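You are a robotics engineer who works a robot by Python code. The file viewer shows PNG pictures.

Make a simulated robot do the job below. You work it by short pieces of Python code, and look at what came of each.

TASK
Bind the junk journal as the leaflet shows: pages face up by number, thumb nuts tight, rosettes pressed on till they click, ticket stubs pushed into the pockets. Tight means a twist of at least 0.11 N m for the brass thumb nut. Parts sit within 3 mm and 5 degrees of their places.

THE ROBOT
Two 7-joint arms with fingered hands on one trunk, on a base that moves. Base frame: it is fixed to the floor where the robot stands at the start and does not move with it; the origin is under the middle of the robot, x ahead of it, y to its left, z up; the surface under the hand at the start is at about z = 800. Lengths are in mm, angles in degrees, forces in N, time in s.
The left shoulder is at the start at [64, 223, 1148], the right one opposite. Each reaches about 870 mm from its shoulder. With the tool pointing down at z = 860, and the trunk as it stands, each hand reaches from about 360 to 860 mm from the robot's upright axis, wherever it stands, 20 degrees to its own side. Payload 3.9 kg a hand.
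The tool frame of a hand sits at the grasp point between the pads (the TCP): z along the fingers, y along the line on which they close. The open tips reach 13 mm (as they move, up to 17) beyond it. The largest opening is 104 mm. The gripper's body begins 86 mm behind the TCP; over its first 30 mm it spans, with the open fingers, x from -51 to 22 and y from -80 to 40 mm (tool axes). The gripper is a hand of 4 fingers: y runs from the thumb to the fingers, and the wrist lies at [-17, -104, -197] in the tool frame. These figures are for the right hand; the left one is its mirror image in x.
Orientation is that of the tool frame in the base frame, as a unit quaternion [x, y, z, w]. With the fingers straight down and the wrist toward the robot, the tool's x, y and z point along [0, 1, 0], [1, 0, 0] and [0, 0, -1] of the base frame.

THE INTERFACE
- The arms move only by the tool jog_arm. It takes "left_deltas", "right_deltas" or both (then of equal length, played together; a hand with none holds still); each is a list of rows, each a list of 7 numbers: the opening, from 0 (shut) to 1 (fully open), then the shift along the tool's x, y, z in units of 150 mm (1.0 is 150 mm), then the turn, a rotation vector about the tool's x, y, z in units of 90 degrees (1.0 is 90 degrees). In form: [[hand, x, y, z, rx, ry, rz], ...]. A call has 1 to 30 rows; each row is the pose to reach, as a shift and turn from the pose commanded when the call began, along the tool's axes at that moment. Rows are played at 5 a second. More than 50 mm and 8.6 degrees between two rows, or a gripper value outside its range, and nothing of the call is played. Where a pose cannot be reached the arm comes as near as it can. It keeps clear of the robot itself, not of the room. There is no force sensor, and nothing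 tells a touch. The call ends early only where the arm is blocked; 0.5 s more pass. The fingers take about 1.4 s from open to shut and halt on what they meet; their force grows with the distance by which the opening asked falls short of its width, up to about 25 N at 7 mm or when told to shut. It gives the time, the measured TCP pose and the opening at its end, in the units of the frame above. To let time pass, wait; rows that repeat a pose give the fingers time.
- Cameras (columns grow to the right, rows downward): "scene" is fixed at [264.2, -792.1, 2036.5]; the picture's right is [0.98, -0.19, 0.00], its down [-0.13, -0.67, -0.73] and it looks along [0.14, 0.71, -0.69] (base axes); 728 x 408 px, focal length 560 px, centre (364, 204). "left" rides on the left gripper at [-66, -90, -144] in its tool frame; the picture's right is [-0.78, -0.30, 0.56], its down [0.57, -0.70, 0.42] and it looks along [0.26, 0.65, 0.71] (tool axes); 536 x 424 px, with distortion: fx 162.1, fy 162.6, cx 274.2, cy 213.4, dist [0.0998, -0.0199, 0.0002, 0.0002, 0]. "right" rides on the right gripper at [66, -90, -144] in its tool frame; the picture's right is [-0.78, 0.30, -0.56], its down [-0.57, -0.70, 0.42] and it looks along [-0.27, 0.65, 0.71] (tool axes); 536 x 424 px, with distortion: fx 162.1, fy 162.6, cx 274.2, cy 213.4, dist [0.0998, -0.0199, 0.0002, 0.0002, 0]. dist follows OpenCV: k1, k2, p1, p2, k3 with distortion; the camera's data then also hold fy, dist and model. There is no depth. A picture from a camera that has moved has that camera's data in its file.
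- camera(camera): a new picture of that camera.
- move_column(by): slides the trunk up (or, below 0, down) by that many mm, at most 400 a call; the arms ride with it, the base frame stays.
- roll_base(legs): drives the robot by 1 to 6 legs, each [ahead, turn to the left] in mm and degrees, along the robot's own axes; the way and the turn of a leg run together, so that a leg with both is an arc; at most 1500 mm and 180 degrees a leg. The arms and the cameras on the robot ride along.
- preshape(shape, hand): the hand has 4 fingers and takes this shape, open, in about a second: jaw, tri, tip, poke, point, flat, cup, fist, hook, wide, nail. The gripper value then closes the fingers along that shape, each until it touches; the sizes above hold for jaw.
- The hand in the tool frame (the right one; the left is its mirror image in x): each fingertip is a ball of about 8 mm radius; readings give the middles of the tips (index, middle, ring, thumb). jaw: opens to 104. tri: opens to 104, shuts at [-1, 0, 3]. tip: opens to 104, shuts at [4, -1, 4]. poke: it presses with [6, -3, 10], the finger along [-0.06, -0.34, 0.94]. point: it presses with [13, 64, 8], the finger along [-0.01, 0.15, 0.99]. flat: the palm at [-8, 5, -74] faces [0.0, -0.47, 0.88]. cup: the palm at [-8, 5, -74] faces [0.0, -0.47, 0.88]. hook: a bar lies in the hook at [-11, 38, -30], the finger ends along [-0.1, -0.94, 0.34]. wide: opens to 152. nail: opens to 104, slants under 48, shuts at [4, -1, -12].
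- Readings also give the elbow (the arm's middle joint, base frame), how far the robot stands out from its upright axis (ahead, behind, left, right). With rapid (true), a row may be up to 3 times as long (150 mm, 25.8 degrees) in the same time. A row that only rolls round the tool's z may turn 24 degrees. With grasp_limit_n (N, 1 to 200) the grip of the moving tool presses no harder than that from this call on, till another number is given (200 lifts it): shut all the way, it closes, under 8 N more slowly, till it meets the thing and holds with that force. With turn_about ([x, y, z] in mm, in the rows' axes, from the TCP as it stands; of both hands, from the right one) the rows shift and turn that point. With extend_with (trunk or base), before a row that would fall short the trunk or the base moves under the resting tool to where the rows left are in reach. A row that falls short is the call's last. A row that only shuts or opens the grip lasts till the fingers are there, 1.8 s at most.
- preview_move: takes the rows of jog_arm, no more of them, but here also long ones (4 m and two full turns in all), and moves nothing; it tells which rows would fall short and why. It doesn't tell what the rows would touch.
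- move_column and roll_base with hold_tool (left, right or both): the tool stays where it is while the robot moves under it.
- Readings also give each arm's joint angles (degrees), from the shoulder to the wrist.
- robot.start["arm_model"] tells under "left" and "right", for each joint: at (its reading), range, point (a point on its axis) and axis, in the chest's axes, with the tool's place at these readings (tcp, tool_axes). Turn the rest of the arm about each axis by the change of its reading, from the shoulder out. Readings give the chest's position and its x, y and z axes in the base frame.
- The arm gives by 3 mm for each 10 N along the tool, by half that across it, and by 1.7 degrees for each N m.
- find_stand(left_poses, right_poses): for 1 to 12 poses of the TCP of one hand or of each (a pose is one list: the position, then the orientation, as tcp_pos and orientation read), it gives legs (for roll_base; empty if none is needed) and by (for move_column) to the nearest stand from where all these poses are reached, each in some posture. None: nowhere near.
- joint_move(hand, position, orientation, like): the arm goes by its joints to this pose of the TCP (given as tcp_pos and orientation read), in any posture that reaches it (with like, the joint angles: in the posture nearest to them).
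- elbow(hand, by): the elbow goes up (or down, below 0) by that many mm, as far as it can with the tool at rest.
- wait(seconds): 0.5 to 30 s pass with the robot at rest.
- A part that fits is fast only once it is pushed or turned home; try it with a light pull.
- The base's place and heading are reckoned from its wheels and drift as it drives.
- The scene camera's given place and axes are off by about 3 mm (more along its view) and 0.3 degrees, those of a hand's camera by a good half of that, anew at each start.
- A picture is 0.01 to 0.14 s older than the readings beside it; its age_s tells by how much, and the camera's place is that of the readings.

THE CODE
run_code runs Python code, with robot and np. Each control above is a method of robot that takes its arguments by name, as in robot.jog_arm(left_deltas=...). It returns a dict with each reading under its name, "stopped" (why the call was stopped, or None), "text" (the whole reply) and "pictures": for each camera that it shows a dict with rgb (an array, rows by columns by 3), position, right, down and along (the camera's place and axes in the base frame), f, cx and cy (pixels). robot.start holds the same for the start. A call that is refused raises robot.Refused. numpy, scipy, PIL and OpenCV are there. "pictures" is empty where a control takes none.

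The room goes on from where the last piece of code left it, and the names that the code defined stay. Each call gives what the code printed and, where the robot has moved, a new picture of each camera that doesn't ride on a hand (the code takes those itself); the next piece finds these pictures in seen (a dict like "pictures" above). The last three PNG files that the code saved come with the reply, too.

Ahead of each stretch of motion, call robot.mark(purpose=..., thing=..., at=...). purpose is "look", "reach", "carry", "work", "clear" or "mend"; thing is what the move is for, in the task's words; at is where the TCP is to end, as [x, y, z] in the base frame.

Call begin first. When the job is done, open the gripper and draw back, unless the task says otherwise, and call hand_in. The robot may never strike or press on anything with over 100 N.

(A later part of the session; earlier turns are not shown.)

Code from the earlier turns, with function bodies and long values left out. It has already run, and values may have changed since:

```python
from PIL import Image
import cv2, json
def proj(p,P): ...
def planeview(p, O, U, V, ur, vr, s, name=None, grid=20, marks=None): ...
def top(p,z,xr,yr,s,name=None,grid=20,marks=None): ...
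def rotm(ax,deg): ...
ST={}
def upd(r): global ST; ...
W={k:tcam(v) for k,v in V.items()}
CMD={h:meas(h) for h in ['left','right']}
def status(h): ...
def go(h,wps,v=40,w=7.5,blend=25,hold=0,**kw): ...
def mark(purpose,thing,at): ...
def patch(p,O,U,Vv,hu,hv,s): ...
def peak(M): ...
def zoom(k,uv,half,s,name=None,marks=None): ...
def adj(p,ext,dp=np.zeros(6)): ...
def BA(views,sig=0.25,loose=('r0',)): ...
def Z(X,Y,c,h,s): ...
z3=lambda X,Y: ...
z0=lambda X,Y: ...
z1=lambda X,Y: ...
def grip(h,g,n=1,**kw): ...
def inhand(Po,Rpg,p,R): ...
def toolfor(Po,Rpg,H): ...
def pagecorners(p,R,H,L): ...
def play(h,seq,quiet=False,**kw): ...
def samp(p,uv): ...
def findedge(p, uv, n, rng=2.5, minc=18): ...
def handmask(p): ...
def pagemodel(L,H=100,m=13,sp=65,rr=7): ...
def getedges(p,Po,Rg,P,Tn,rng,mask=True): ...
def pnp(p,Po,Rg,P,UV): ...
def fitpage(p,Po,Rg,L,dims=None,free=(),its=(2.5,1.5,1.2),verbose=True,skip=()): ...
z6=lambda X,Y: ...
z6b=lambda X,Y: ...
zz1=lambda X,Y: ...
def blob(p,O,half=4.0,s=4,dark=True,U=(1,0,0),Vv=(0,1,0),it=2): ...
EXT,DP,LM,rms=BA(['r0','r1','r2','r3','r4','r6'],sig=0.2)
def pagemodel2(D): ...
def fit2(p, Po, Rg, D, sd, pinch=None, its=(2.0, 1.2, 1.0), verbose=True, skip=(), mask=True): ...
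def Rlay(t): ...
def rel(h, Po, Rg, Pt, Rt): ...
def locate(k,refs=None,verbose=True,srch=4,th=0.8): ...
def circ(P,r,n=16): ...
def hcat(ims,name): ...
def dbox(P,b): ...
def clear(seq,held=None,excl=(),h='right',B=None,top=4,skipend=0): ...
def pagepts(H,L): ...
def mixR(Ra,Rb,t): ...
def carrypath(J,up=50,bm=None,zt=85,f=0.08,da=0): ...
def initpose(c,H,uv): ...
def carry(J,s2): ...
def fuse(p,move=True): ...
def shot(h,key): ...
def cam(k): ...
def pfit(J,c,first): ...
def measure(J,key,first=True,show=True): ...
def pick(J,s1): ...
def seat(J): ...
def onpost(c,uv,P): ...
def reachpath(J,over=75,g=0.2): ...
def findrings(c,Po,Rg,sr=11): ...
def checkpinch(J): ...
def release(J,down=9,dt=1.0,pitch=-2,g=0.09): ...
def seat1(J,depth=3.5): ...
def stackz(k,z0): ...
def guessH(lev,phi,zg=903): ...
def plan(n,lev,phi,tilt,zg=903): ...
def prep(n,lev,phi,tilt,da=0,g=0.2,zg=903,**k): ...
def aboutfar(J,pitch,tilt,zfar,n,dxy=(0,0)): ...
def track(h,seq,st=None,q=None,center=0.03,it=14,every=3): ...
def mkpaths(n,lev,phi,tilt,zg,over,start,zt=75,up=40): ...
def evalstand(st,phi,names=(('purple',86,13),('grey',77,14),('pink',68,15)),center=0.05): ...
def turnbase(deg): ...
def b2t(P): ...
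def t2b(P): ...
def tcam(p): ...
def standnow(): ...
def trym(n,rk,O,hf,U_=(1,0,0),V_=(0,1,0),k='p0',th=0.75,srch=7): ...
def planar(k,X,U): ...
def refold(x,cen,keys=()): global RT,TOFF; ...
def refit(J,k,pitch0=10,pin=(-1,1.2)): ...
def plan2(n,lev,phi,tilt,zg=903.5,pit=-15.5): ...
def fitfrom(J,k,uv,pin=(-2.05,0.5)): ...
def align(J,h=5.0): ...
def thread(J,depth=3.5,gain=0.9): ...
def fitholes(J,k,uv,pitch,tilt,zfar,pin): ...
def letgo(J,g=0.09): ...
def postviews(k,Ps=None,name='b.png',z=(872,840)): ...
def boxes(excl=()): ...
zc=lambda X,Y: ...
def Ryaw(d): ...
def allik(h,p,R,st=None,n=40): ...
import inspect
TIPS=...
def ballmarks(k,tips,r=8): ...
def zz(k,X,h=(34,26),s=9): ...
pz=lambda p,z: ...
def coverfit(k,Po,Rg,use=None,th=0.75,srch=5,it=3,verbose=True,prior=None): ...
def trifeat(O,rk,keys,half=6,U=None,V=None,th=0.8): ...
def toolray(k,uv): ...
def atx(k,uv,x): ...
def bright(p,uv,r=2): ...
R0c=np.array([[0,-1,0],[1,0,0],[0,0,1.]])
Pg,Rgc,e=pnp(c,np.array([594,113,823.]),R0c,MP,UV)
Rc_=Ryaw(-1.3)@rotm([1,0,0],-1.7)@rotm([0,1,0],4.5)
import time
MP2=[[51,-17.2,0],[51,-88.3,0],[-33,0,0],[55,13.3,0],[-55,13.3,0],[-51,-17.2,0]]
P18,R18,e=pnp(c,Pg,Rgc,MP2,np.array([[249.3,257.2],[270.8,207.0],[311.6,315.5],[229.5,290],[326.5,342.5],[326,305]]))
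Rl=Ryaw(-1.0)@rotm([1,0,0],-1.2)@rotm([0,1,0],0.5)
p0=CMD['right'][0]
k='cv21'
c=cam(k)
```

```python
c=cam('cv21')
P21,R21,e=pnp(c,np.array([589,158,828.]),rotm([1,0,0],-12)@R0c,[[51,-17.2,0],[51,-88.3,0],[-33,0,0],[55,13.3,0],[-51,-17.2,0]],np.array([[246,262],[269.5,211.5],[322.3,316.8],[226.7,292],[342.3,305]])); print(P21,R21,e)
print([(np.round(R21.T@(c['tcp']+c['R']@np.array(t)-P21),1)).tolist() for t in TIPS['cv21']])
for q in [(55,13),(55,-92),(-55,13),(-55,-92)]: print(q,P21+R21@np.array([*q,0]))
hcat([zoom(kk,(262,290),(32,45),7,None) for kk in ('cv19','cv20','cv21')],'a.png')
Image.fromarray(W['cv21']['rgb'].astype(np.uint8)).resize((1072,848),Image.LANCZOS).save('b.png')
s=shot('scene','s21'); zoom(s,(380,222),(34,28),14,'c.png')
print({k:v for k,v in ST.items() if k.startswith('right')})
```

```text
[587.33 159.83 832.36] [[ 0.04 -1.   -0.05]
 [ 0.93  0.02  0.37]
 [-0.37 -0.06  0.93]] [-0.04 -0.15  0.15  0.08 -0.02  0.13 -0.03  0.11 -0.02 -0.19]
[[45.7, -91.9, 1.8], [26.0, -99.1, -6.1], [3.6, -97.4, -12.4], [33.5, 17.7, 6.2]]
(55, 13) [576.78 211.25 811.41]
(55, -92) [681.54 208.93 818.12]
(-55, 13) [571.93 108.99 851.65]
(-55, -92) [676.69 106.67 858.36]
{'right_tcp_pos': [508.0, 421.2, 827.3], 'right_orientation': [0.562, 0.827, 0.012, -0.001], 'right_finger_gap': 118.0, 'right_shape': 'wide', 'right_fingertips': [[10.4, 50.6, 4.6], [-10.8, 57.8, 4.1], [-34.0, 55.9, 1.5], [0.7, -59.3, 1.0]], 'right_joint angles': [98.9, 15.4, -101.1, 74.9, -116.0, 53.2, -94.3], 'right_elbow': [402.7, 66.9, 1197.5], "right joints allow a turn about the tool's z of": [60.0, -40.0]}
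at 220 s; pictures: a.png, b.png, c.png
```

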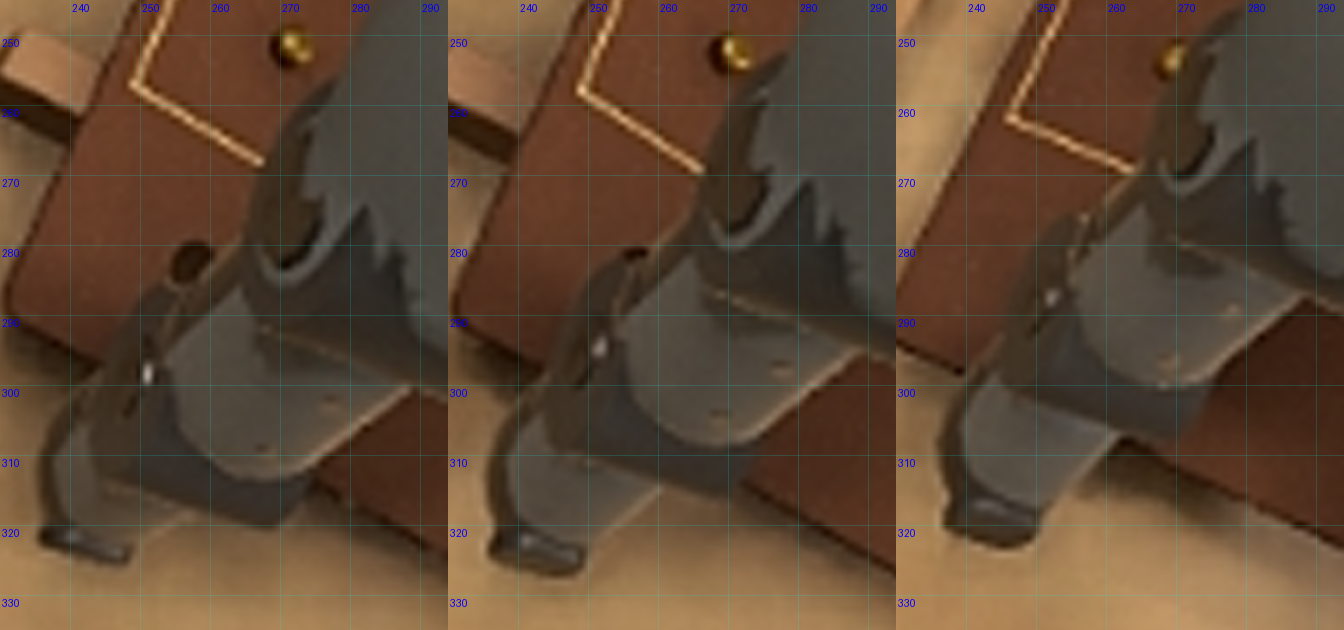

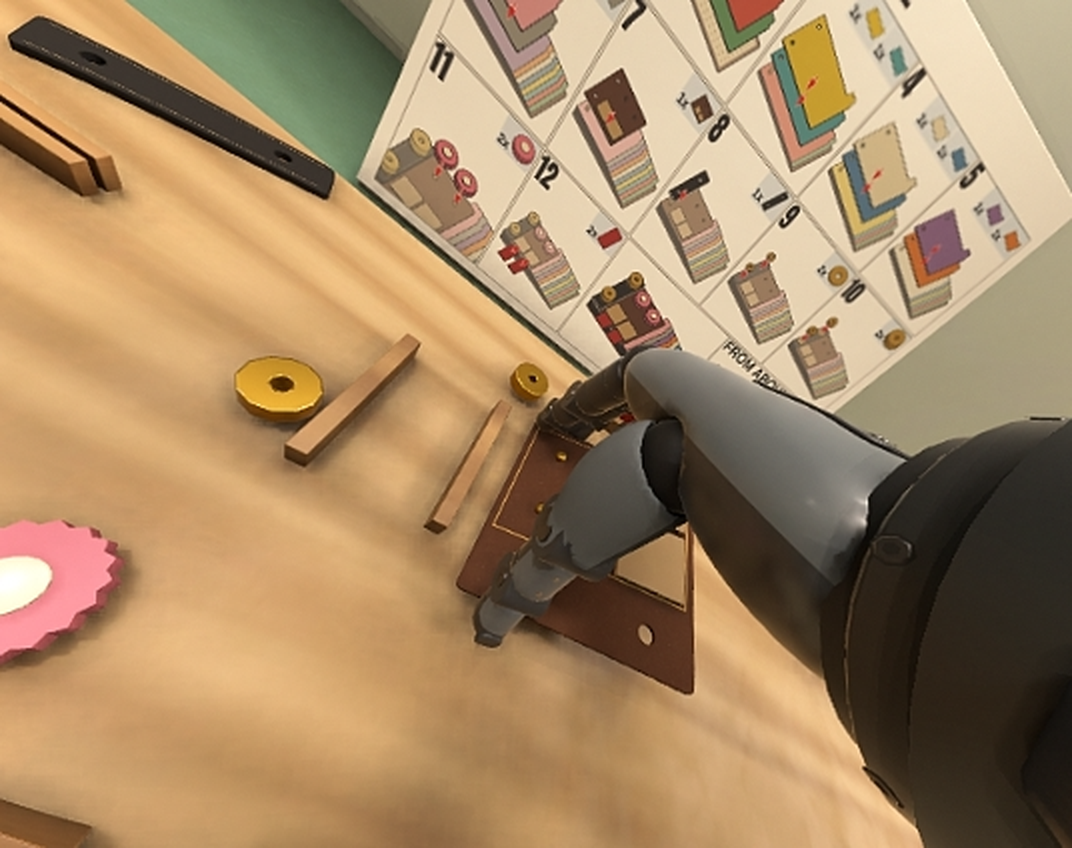

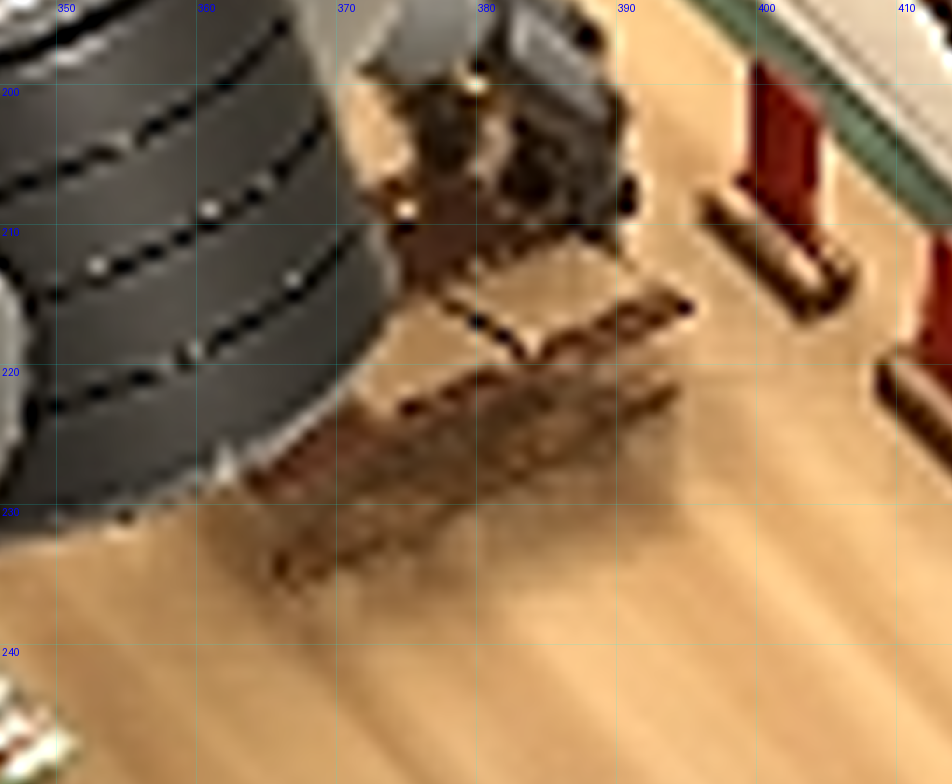

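```python
hcat([zoom(kk,(275,255),(45,60),4,None) for kk in ('pink0','pink1','pink3','pink5')],'a.png')
hcat([zoom(kk,(275,255),(45,60),4,None) for kk in ('r3','r4','r5','tap1')],'b.png')
import re
src=[n for n,v in globals().items() if inspect.isfunction(v)]
print(src)
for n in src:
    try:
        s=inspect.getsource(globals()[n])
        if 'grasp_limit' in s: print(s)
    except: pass
```

```text
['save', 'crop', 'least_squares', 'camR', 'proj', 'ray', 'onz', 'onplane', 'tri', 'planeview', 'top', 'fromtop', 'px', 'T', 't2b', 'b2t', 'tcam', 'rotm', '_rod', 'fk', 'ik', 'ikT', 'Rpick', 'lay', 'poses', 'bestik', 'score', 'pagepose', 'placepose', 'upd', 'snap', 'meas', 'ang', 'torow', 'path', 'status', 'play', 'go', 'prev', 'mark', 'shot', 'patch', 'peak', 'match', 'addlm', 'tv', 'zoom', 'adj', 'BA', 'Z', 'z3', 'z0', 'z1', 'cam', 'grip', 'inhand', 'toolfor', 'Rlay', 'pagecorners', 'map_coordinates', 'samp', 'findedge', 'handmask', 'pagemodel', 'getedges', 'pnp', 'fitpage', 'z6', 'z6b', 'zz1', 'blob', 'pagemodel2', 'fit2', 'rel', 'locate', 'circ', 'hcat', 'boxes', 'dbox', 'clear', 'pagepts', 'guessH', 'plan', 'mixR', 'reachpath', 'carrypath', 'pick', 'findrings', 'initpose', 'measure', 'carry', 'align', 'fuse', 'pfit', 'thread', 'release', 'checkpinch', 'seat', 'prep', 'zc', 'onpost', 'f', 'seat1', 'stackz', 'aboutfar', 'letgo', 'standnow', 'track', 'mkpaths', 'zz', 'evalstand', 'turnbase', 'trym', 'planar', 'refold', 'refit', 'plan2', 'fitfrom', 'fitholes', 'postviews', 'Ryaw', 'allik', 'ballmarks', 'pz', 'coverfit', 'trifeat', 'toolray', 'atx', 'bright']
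at 220 s; pictures: a.png, b.png
```

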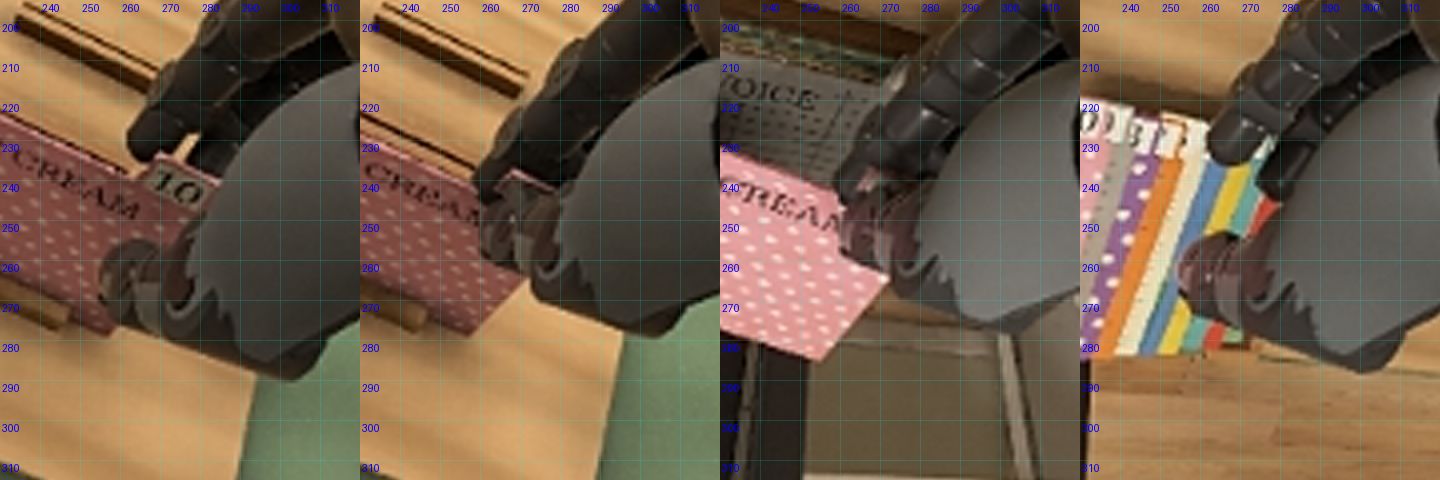

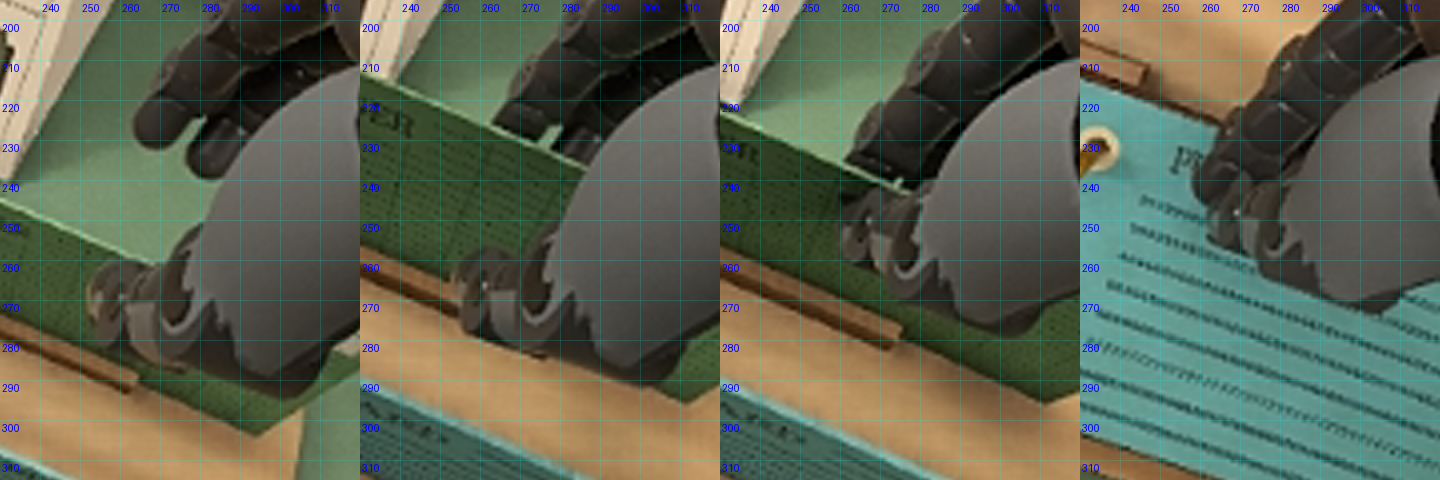

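```python
p0=CMD['right'][0]
mark('mend','front cover',[629,146,836])
play('right',[(p0+[0,0,2],Rl,0.665),(p0+[0,0,4],Rl,0.68),(p0+[0,0,6],Rl,0.70),(p0+[-0.5,0,8],Rl,0.73),(p0+[-1,-2,11],Rl,0.75),(p0+[-2,-14,12],Rl,0.75),(p0+[-2.5,-28,12],Rl,0.75),(p0+[-2.5,-39,11.5],Rl,0.75),(p0+[-2.5,-44,11],Rl,0.75)])
k='cv22'; TIPS[k]=ST['right_fingertips']; print(TIPS[k])
shot('right',k); c=cam(k); print(c['tcp'])
zoom(k,(260,260),(80,90),6,'b.png',marks=ballmarks(k,TIPS[k]))
top(c,824,(550,730),(80,270),4.5,'c.png')
```

```text
right tcp [628.85 146.51 837.  ] meas-cmd [-0.15  0.11  1.  ] rot [ 0.31  0.22 -0.26] gap 113.0 q [ 100.   24. -102.   83. -117.   52.  -94.] chest z 1146.9 t 221.9
[[11.6, 59.7, 1.8], [-11.8, 65.7, 0.4], [-34.9, 65.3, -3.5], [0.0, -64.7, -1.7]]
[628.85 146.85 836.52]
at 222 s; pictures: scene, b.png, c.png
```

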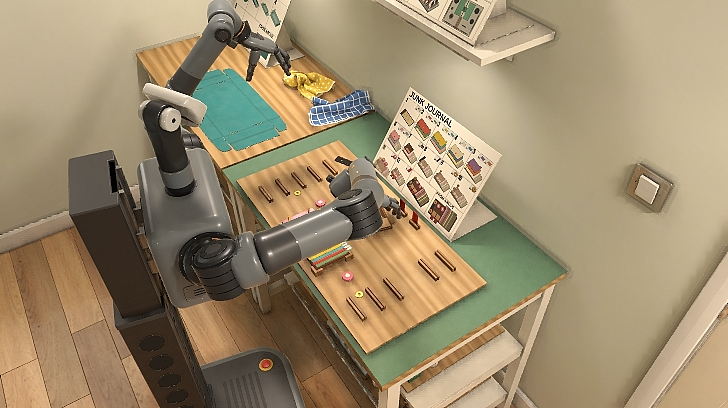

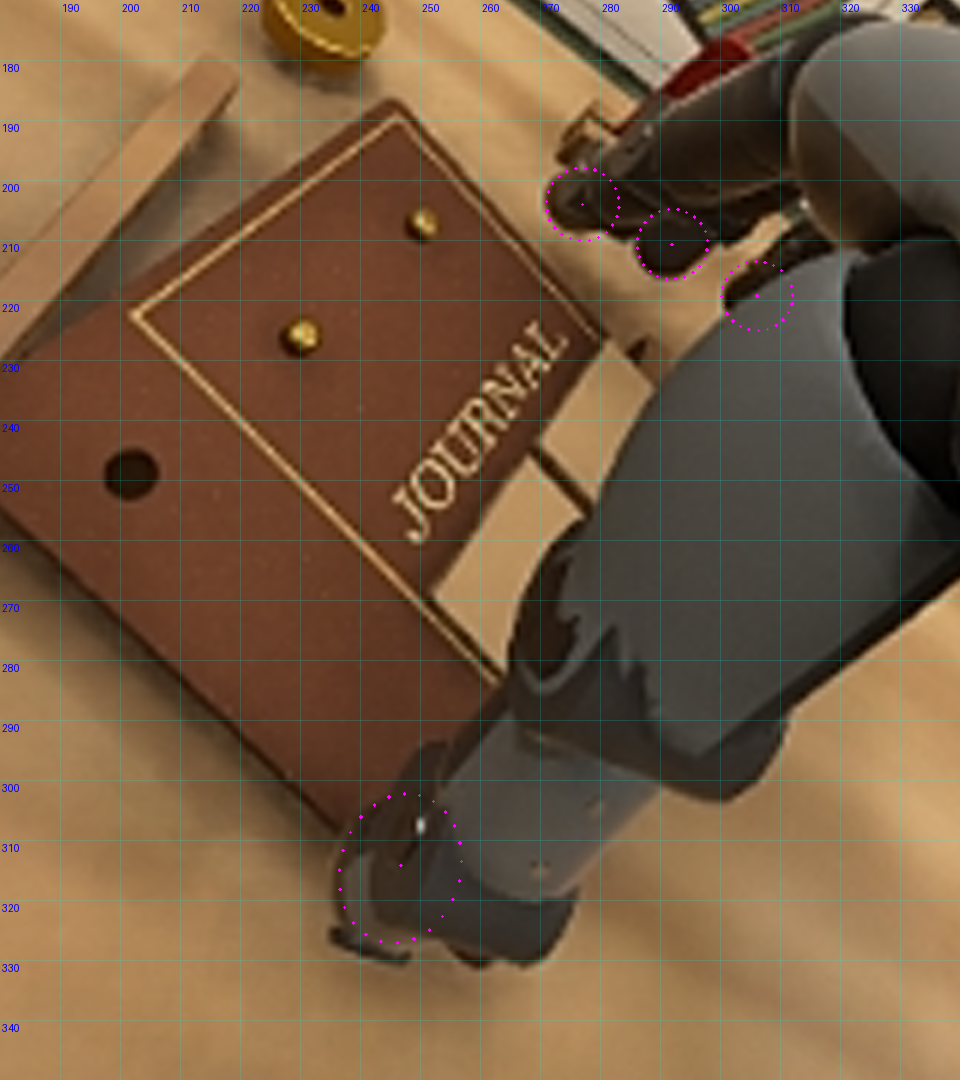

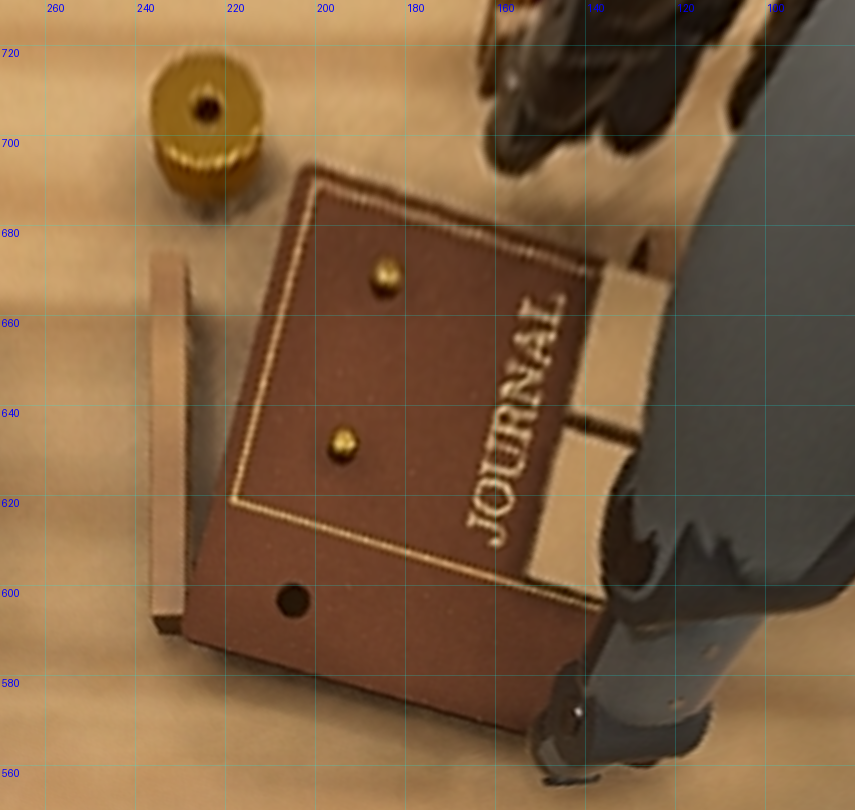

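```python
FIX3=[('rail','cv17',[594,233,821.5],7),('railb','cv17',[670,233,821.5],8),('rail2','cv17',[594,293,821.5],7),('rail2b','cv17',[670,294,821.5],8),('nut2','cv17',[705.6,223.3,822.9],12),('nut1','cv17',[613,311.5,822.6],10),('ros','cv17',[537,313.1,823.4],10)]
c=locate('cv22',FIX3,th=0.7); print(c['tcp'])
# reference: cv16 with its fitted pose
CR=[('cv16',Pg,Rgc,(33,0),6),('cv16',Pg,Rgc,(50.5,-17),5),('cv16',Pg,Rgc,(50,-86),6),('cv16',Pg,Rgc,(52,10),6),('cv16',Pg,Rgc,(-4,-29),7),('cv16',Pg,Rgc,(-4,-50),7),('cv16',Pg,Rgc,(-4,-74),7),('cv17',Pg,Rgc,(-33,0),6),('cv17',Pg,Rgc,(-52,10),6)]
def coverfit(k,Po,Rg,use=None,th=0.75,srch=5,it=3,verbose=True):
    c=cam(k)
    for i in range(it):
        P=[];U=[];N=[]
        for j,(rk,O,R,(x,y),hf) in enumerate(CR):
            if use is not None and j not in use: continue
            s=3; A,ok=patch(cam(rk),O+R@np.array([x,y,0.]),R[:,0],R[:,1],hf,hf,s); Ob=Po+Rg@np.array([x,y,0.]); B,ok2=patch(c,Ob,Rg[:,0],Rg[:,1],hf+srch,hf+srch,s)
            if not(ok and ok2): continue
            M=cv2.matchTemplate(cv2.GaussianBlur(B,(0,0),2),cv2.GaussianBlur(A,(0,0),2),cv2.TM_CCOEFF_NORMED); pk=peak(M)
            if pk is None or pk[2]<th: continue
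            cc=(M.shape[0]-1)/2; U.append(proj(c,Ob+(pk[0]-cc)/s*Rg[:,0]+(pk[1]-cc)/s*Rg[:,1])); P.append([x,y,0]); N.append((j,round(float(pk[2]),2)))
        Po,Rg,e=pnp(c,Po,Rg,P,np.array(U)); srch=3
    if verbose: print(N,np.round(e,2)); print('Po',Po,'ex',Rg[:,0],'ey',Rg[:,1],'yaw',np.degrees(np.arctan2(-Rg[0,0],Rg[1,0])).round(2),'tilts',np.degrees(Rg[2,:2]))
    return Po,Rg
P22,R22=coverfit('cv22',np.array([588.5,173,824.]),rotm([0,0,1],-14.5)@R0c,use=(0,1,2,4,5,6))
for q in [(55,13),(55,-92),(-55,13),(-55,-92),(-3,-40)]: print(q,P22+R22@np.array([*q,0]))
planeview(c,P22,R22[:,0],R22[:,1],(75,-65),(-110,35),6,'c.png',10,marks=[(33,0),(-33,0),(55,13.3),(55,-92),(-55,13.3),(51,-17.2),(51,-88.3)])
s=shot('scene','s22'); zoom(s,(380,222),(34,28),14,'b.png')
```

```text
locate [-0.52 -1.05  0.55 -0.01  0.02 -0.13] {'rail': (0.03, 0.1), 'railb': (0.09, -0.07), 'rail2': (-0.54, -0.34), 'rail2b': (-0.0, -0.07), 'nut2': (-0.06, 0.25), 'nut1': (0.06, 0.07)}
[628.14 145.57 837.05]
[(0, 0.99), (1, 0.98), (2, 0.93), (4, 0.95), (5, 0.93), (6, 0.95)] [-0.04 -0.01  0.05  0.02 -0.03 -0.02  0.02  0.02 -0.03 -0.04  0.03  0.04]
Po [585.33 171.94 827.21] ex [0.25 0.97 0.08] ey [-0.97  0.25  0.02] yaw -14.58 tilts [4.31 0.88]
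(55, 13) [586.56 228.27 831.55]
(55, -92) [688.19 201.96 829.94]
(-55, 13) [558.94 122.12 823.28]
(-55, -92) [660.57  95.8  821.66]
(-3, -40) [623.3  159.02 826.37]
at 222 s; pictures: c.png, b.png
```

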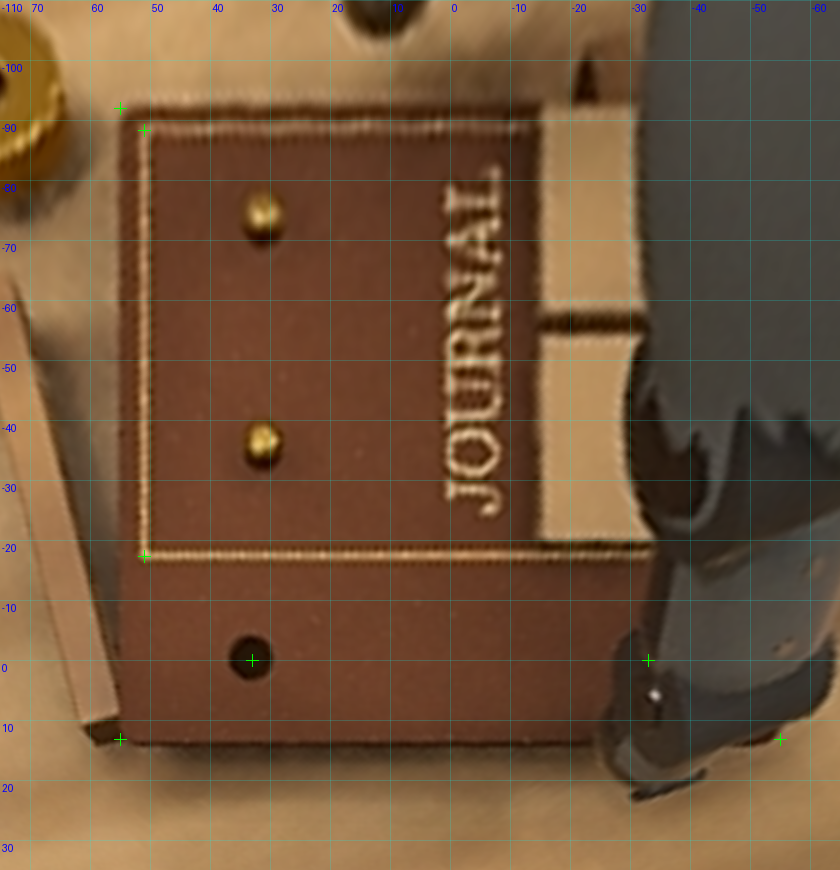

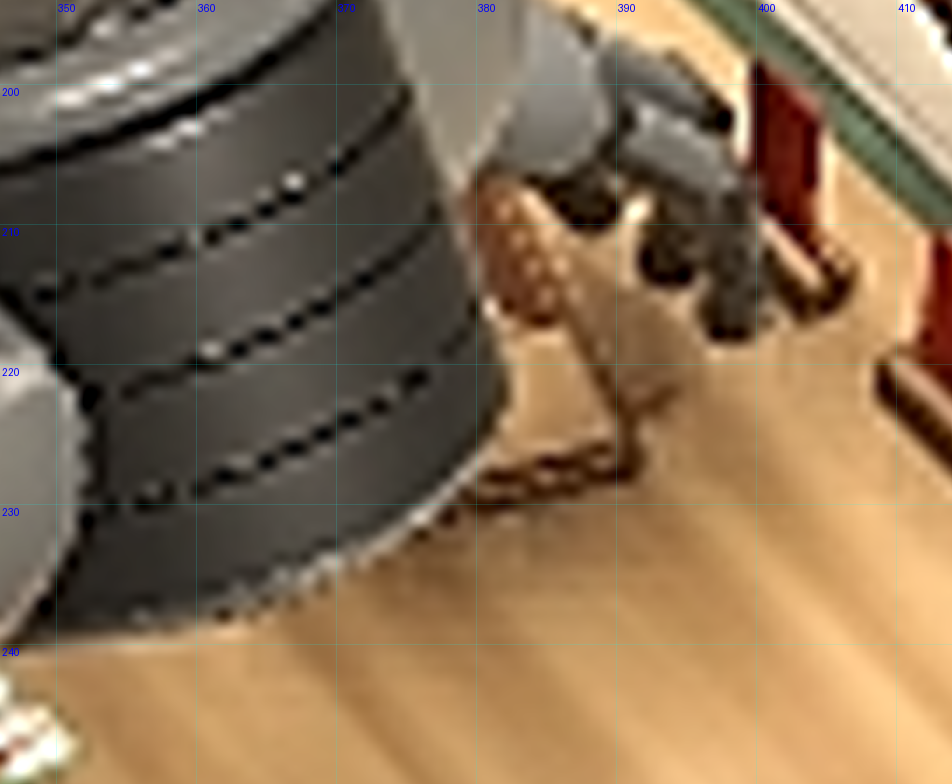

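```python
Rm=Ryaw(-11.6)@rotm([1,0,0],-1.3)@rotm([0,1,0],-3.0)
print('tip heights',[round((Rm@np.array(t))[2],1) for t in [[12,59,3],[-11,60,3.6],[-35,60,0],[0,-60,1.2]]])
pm=np.array([623.2,159.0,822.9])
mark('mend','front cover',pm)
go('right',[(pz(pm,835),Rm,0.80),(pm,Rm,0.77)],v=7,w=5,blend=3,hold=1)
k='cv23'; TIPS[k]=ST['right_fingertips']; print(TIPS[k])
shot('right',k); c=locate(k,FIX3,th=0.7); print(c['tcp'],[round((c['tcp']+c['R']@np.array(t))[2],1) for t in TIPS[k]])
P23,R23=coverfit(k,P22,R22,use=(0,1,2,3,4,5,6))
print([(np.round(R23.T@(c['tcp']+c['R']@np.array(t)-P23),1)).tolist() for t in TIPS[k]]); print([(np.round((c['tcp']+c['R']@np.array(t)),1)).tolist() for t in TIPS[k]])
zoom(k,(260,260),(80,90),6,'b.png',marks=ballmarks(k,TIPS[k]))
```

```text
tip heights [np.float64(-2.3), np.float64(-1.7), np.float64(3.2), np.float64(-2.6)]
right tcp [623.48 159.52 822.4 ] meas-cmd [ 0.28  0.52 -0.5 ] rot [0.03 0.04 0.06] gap 115.8 q [ 100.   15. -103.   77. -116.   62.  -86.] chest z 1146.9 t 223.2
[[13.5, 65.4, -1.4], [-11.3, 66.3, 0.1], [-34.8, 66.3, -4.2], [-0.4, -66.8, -1.4]]
locate [ 0.02 -0.21  1.84  0.    0.   -0.22] {'rail': (0.04, 0.01), 'railb': (0.26, 0.77), 'rail2': (-1.41, -0.18), 'rail2b': (-0.35, 0.04), 'nut2': (0.09, 0.59)}
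[622.99 159.06 823.98] [np.float64(826.1), np.float64(825.9), np.float64(831.4), np.float64(823.9)]
[(0, 0.97), (1, 0.98), (2, 0.94), (4, 0.93), (5, 0.93), (6, 0.91)] [-0.09  0.13  0.1  -0.08 -0.02  0.04  0.03 -0.06 -0.06 -0.11  0.04  0.08]
Po [585.7  172.39 827.26] ex [0.25 0.96 0.07] ey [-0.97  0.25  0.02] yaw -14.72 tilts [4.04 1.  ]
[[13.4, -104.1, -0.2], [-11.3, -106.2, 1.3], [-34.1, -107.2, 8.4], [-7.4, 27.2, -3.3]]
[[689.7, 159.0, 826.1], [685.6, 134.5, 825.9], [680.7, 111.8, 831.4], [557.5, 172.4, 823.9]]
at 223 s; pictures: scene, b.png
```

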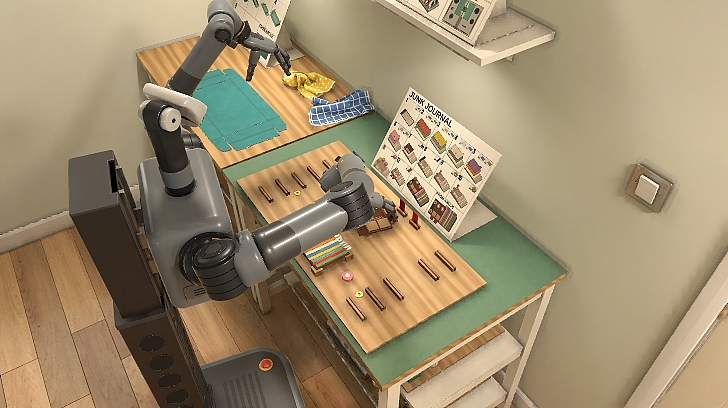

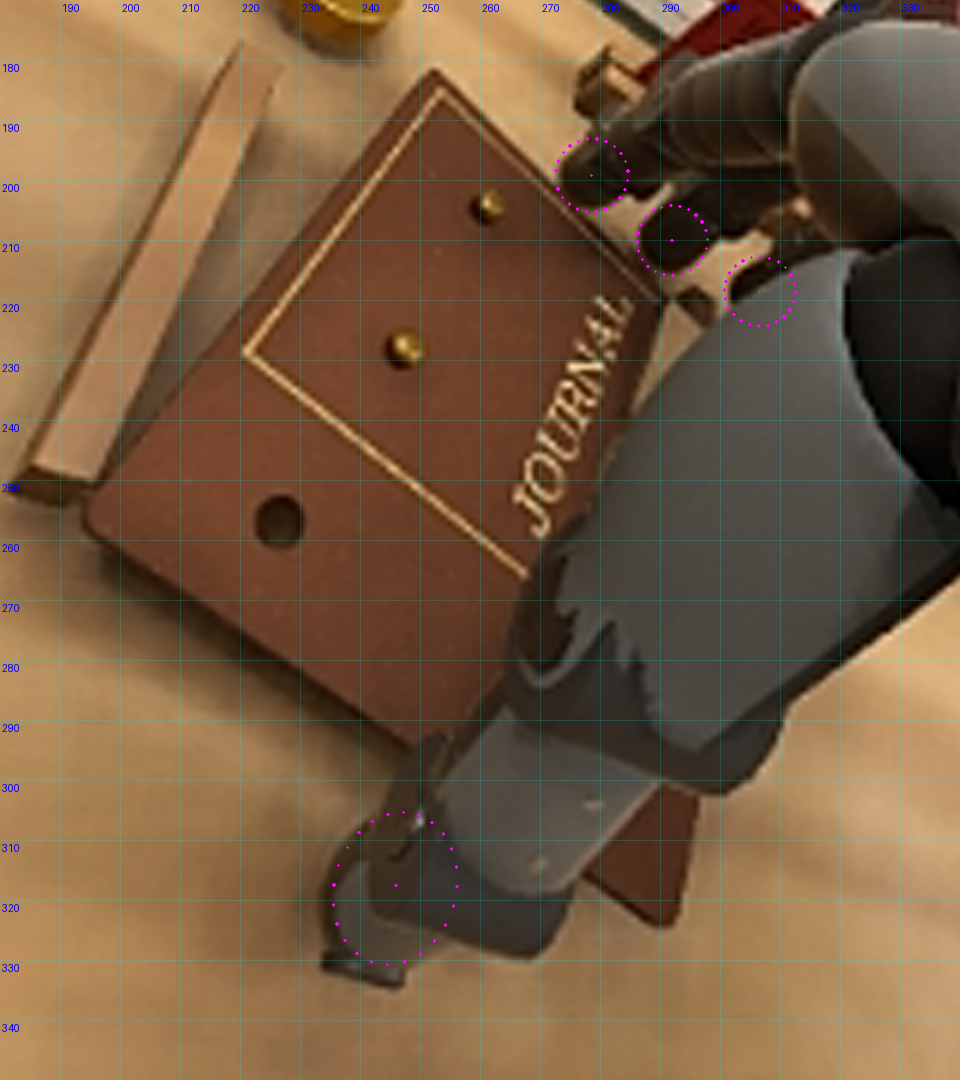

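```python
pm=pm+[-0.2,0,-0.7]
play('right',[(pm,Rm,0.72),(pm,Rm,0.655),(pm,Rm,0.655)],grasp_limit_n=2)
k='cv24'; TIPS[k]=ST['right_fingertips']; print(TIPS[k])
shot('right',k); c=locate(k,FIX3,th=0.7); print(c['tcp'],[round((c['tcp']+c['R']@np.array(t))[2],1) for t in TIPS[k]])
P24,R24=coverfit(k,P23,R23,use=(0,1,2,3,4,5,6))
print([(np.round(R24.T@(c['tcp']+c['R']@np.array(t)-P24),1)).tolist() for t in TIPS[k]])
zoom(k,(260,260),(80,90),6,'b.png',marks=ballmarks(k,TIPS[k]))
```

```text
right tcp [623.84 158.82 822.4 ] meas-cmd [ 0.84 -0.18  0.2 ] rot [ 0.09 -0.06 -0.1 ] gap 121.1 q [ 100.   15. -103.   77. -116.   62.  -86.] chest z 1146.9 t 229.2
[[12.5, 62.0, 0.9], [-10.9, 59.7, 3.0], [-34.8, 58.1, -1.7], [-0.3, -63.1, -0.1]]
locate [ 0.23 -0.31  0.66 -0.01  0.02 -0.25] {'rail': (0.02, -0.19), 'railb': (0.3, 0.6), 'rail2': (-0.89, -0.07), 'rail2b': (-0.1, 0.1), 'nut2': (0.23, 0.38)}
[622.7  158.02 822.94] [np.float64(822.8), np.float64(821.9), np.float64(827.7), np.float64(821.6)]
[(0, 0.98), (1, 0.98), (2, 0.94), (4, 0.79), (5, 0.94), (6, 0.95)] [-0.16  0.04  0.13 -0.03  0.03  0.05  0.2   0.08 -0.18 -0.11 -0.02 -0.05]
Po [585.65 171.86 825.14] ex [0.25 0.97 0.01] ey [-0.97  0.25 -0.01] yaw -14.59 tilts [ 0.36 -0.57]
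[[11.2, -100.7, -3.4], [-12.3, -99.5, -4.2], [-36.0, -98.9, 1.8], [-7.3, 23.7, -3.3]]
at 229 s; pictures: scene, b.png
```

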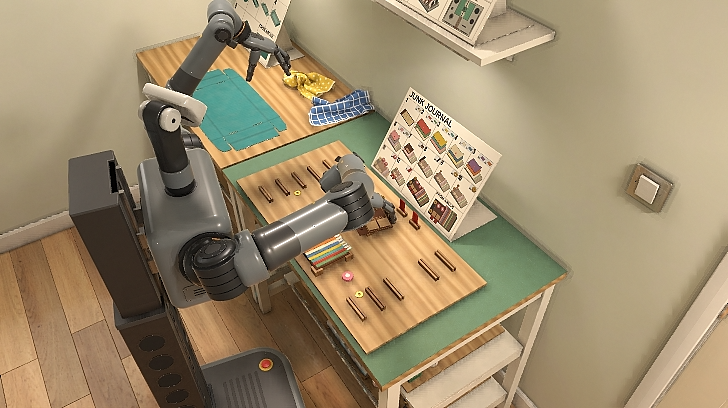

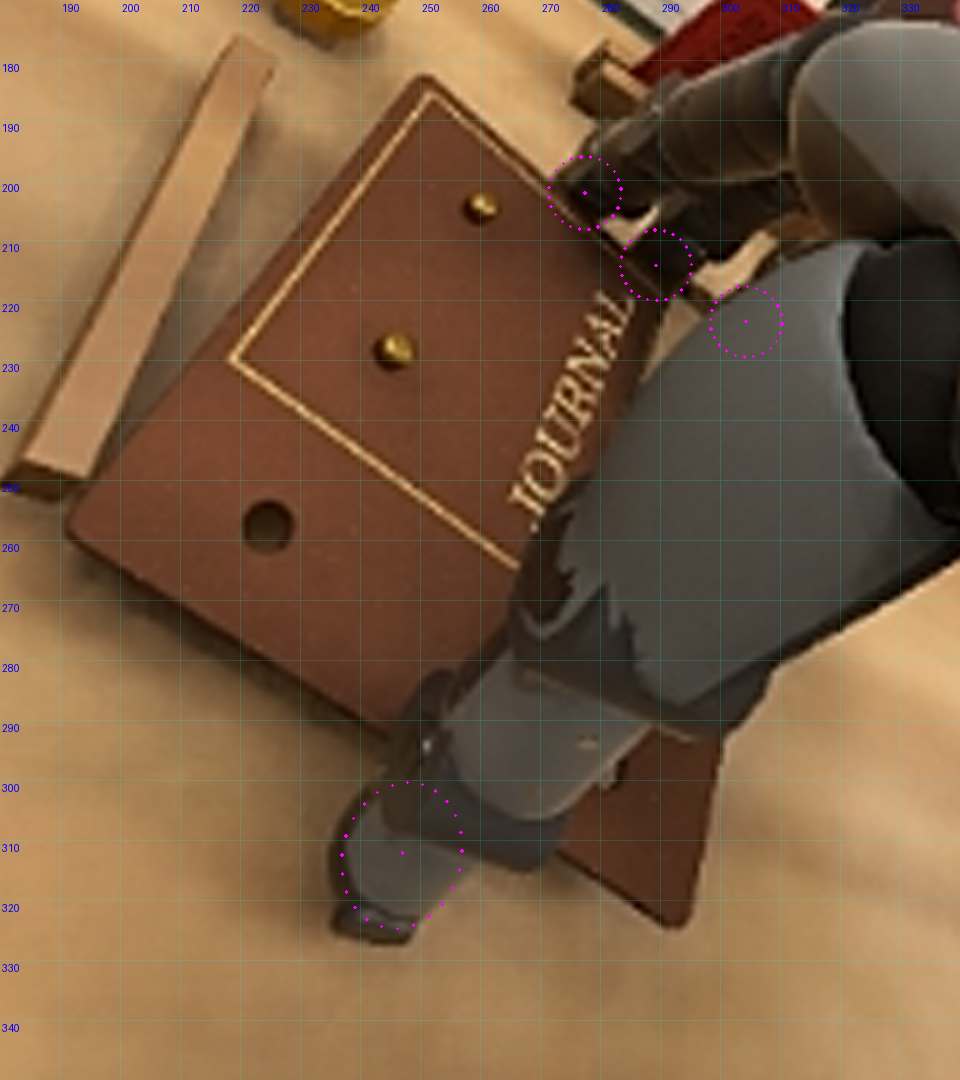

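```python
play('right',[(pm,Rm,0.76),(pm,Rm,0.76),(pm,Rm,0.688),(pm,Rm,0.688)],grasp_limit_n=200)
k='cv25'; TIPS[k]=ST['right_fingertips']; print(TIPS[k])
shot('right',k); c=locate(k,FIX3,th=0.7); print(c['tcp'],[round((c['tcp']+c['R']@np.array(t))[2],1) for t in TIPS[k]])
P25,R25=coverfit(k,P23,R23,use=(0,1,2,3,4,5,6))
print([(np.round(R25.T@(c['tcp']+c['R']@np.array(t)-P25),1)).tolist() for t in TIPS[k]])
hcat([zoom(kk,(255,260),(70,85),4,None) for kk in ('cv23','cv24',k)],'b.png')
```

```text
right tcp [623.69 158.99 822.1 ] meas-cmd [ 0.69 -0.01 -0.1 ] rot [ 0.04 -0.22 -0.09] gap 107.8 q [ 100.   15. -103.   77. -116.   62.  -86.] chest z 1146.9 t 230.7
[[11.6, 60.9, 1.0], [-10.9, 59.7, 3.0], [-35.5, 58.4, -0.4], [0.5, -61.5, 1.3]]
locate [ 0.34 -0.26  0.45 -0.01  0.03 -0.26] {'rail': (0.02, -0.1), 'railb': (0.56, 0.69), 'rail2': (-1.05, -0.09), 'rail2b': (-0.08, 0.09), 'nut2': (0.28, 0.35)}
[622.64 158.23 822.46] [np.float64(822.4), np.float64(821.5), np.float64(826.1), np.float64(819.6)]
[(0, 0.96), (1, 0.97), (2, 0.94), (4, 0.92), (5, 0.92), (6, 0.94)] [-0.12  0.18  0.14 -0.12 -0.02  0.05  0.03 -0.11 -0.05 -0.05  0.04  0.04]
Po [585.33 172.09 825.94] ex [0.25 0.97 0.01] ey [-0.97  0.25  0.  ] yaw -14.39 tilts [0.46 0.04]
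[[10.0, -100.0, -3.5], [-12.7, -99.8, -4.2], [-37.1, -99.4, 0.6], [-6.4, 21.8, -6.3]]
at 231 s; pictures: scene, b.png
```

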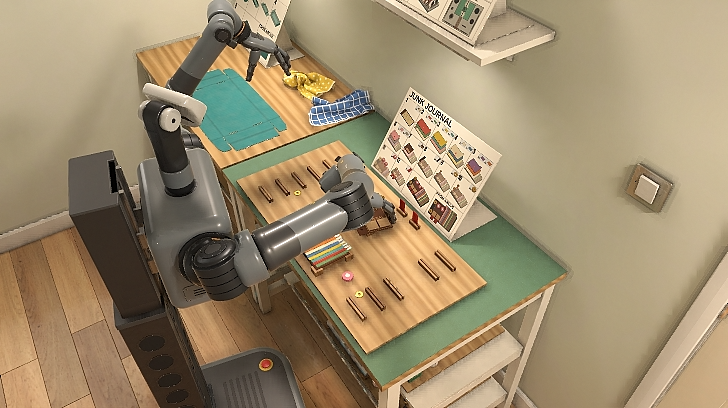

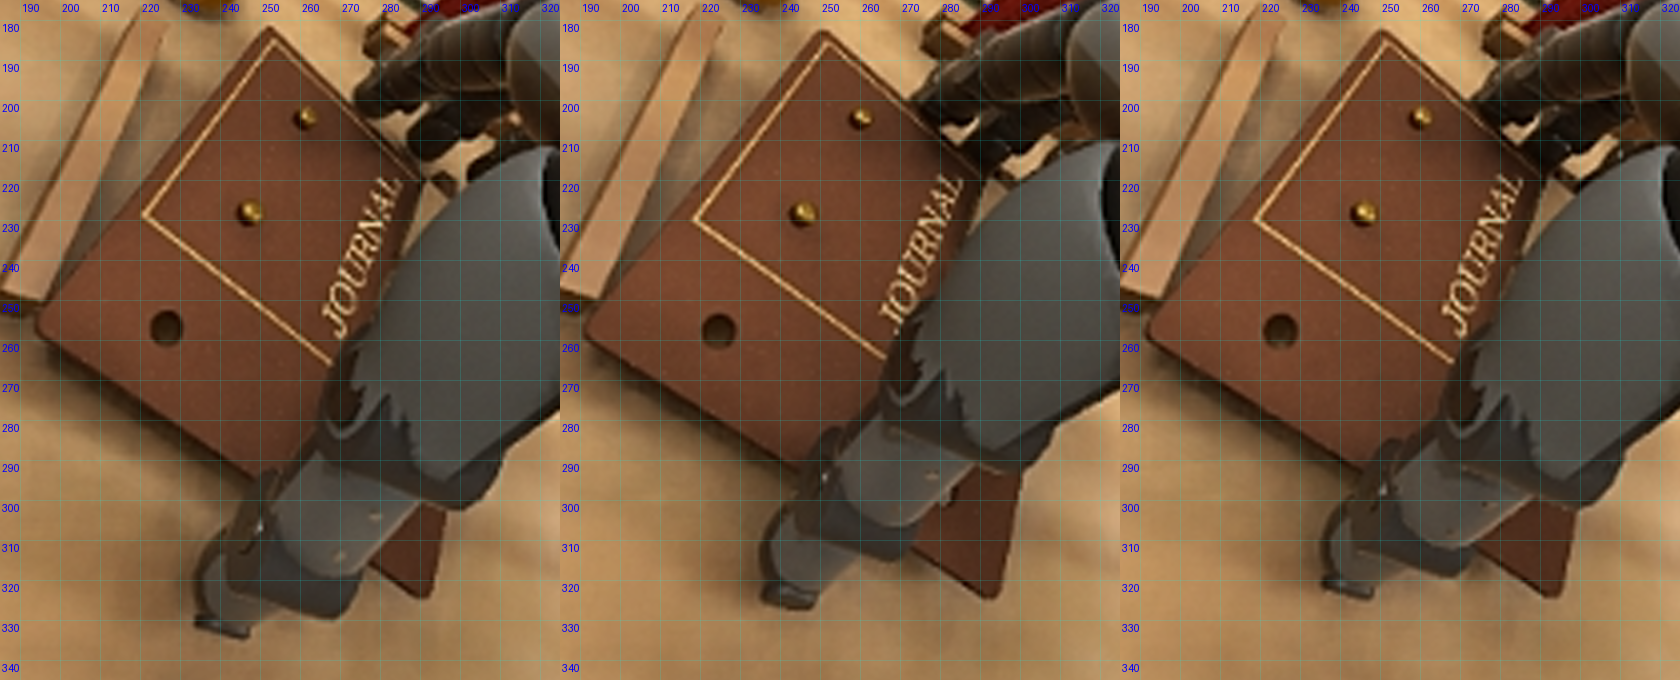

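```python
mark('carry','front cover',[436,232.7,856])
go('right',[(pm+[0,0,6],Rm,0.688)],v=2.5)
k='cv26'; TIPS[k]=ST['right_fingertips']; print(TIPS[k])
shot('right',k); c=cam(k)
P26,R26=coverfit(k,P25+[0,0,5],R25,use=(0,1,2,3,4,5,6))
print([(np.round(R26.T@(c['tcp']+c['R']@np.array(t)-P26),1)).tolist() for t in TIPS[k]])
hcat([zoom(kk,(255,260),(70,85),5,None) for kk in ('cv25',k)],'b.png')
```

```text
right tcp [622.03 159.69 826.8 ] meas-cmd [-0.97  0.69 -1.4 ] rot [ 0.04 -0.21  0.07] gap 103.3 q [ 100.   16. -102.   77. -116.   62.  -86.] chest z 1146.9 t 231.8
[[12.5, 59.0, 2.2], [-10.2, 59.4, 3.5], [-35.5, 58.4, -0.4], [-0.3, -62.1, 0.3]]
[(0, 0.97), (1, 0.98), (2, 0.94), (4, 0.93), (5, 0.93), (6, 0.95)] [-0.1   0.13  0.12 -0.1  -0.01  0.05  0.04 -0.01 -0.07 -0.11  0.03  0.02]
Po [584.16 172.66 827.83] ex [ 0.23  0.97 -0.05] ey [-0.97  0.23  0.01] yaw -13.49 tilts [-2.85  0.5 ]
[[10.6, -98.9, -0.9], [-12.1, -100.1, -2.2], [-37.4, -99.8, 1.8], [-6.2, 21.7, -3.3]]
at 232 s; pictures: scene, b.png
```

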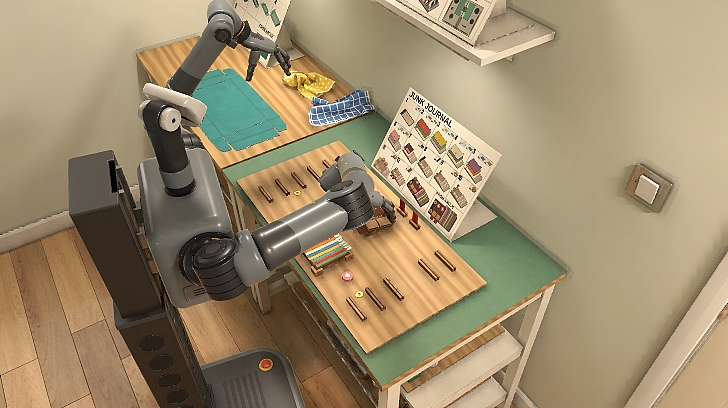

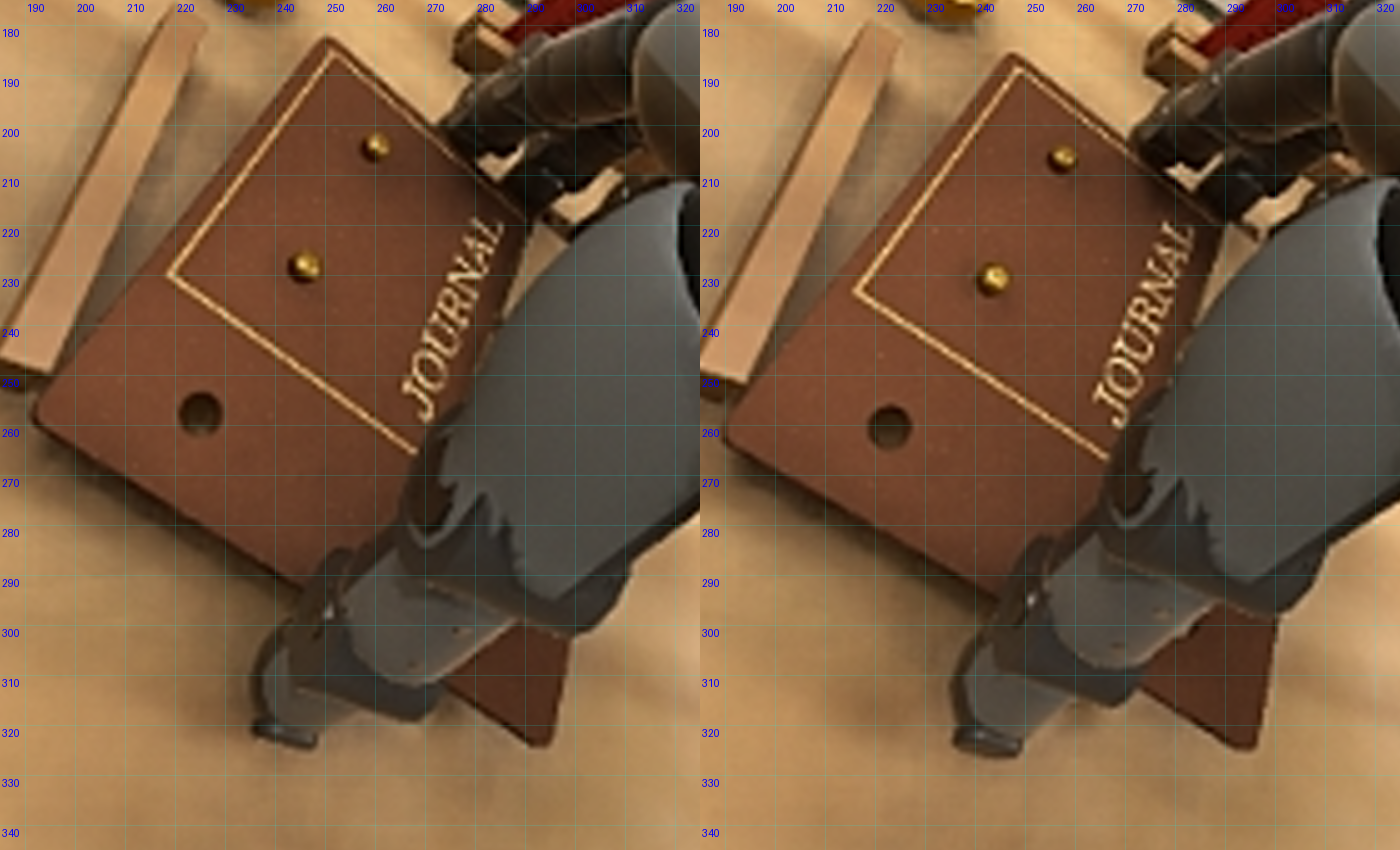

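```python
upd(robot.wait(seconds=1.5)); status('right')
k='cv27'; TIPS[k]=ST['right_fingertips']; print(TIPS[k])
shot('right',k); c=cam(k)
P27,R27=coverfit(k,P26,R26,use=(0,1,2,3,4,5,6))
print([(np.round(R27.T@(c['tcp']+c['R']@np.array(t)-P27),1)).tolist() for t in TIPS[k]])
hcat([zoom(kk,(255,260),(70,85),5,None) for kk in ('cv26',k)],'b.png')
```

```text
right tcp [621.96 159.51 826.7 ] meas-cmd [-1.04  0.51 -1.5 ] rot [ 0.04 -0.21  0.07] gap 103.3 q [ 100.   16. -102.   77. -116.   62.  -86.] chest z 1146.9 t 233.3
[[12.5, 59.0, 2.2], [-10.2, 59.4, 3.5], [-35.5, 58.4, -0.4], [-0.3, -62.1, 0.3]]
[(0, 0.97), (1, 0.97), (2, 0.93), (4, 0.93), (5, 0.92), (6, 0.95)] [-0.11  0.15  0.14 -0.12 -0.02  0.06  0.03 -0.01 -0.06 -0.11  0.03  0.01]
Po [584.15 172.47 827.66] ex [ 0.23  0.97 -0.06] ey [-0.97  0.23  0.01] yaw -13.5 tilts [-3.16  0.52]
[[10.6, -98.8, -0.8], [-12.1, -100.0, -2.1], [-37.4, -99.7, 1.7], [-6.2, 21.8, -3.2]]
at 233 s; pictures: scene, b.png
```

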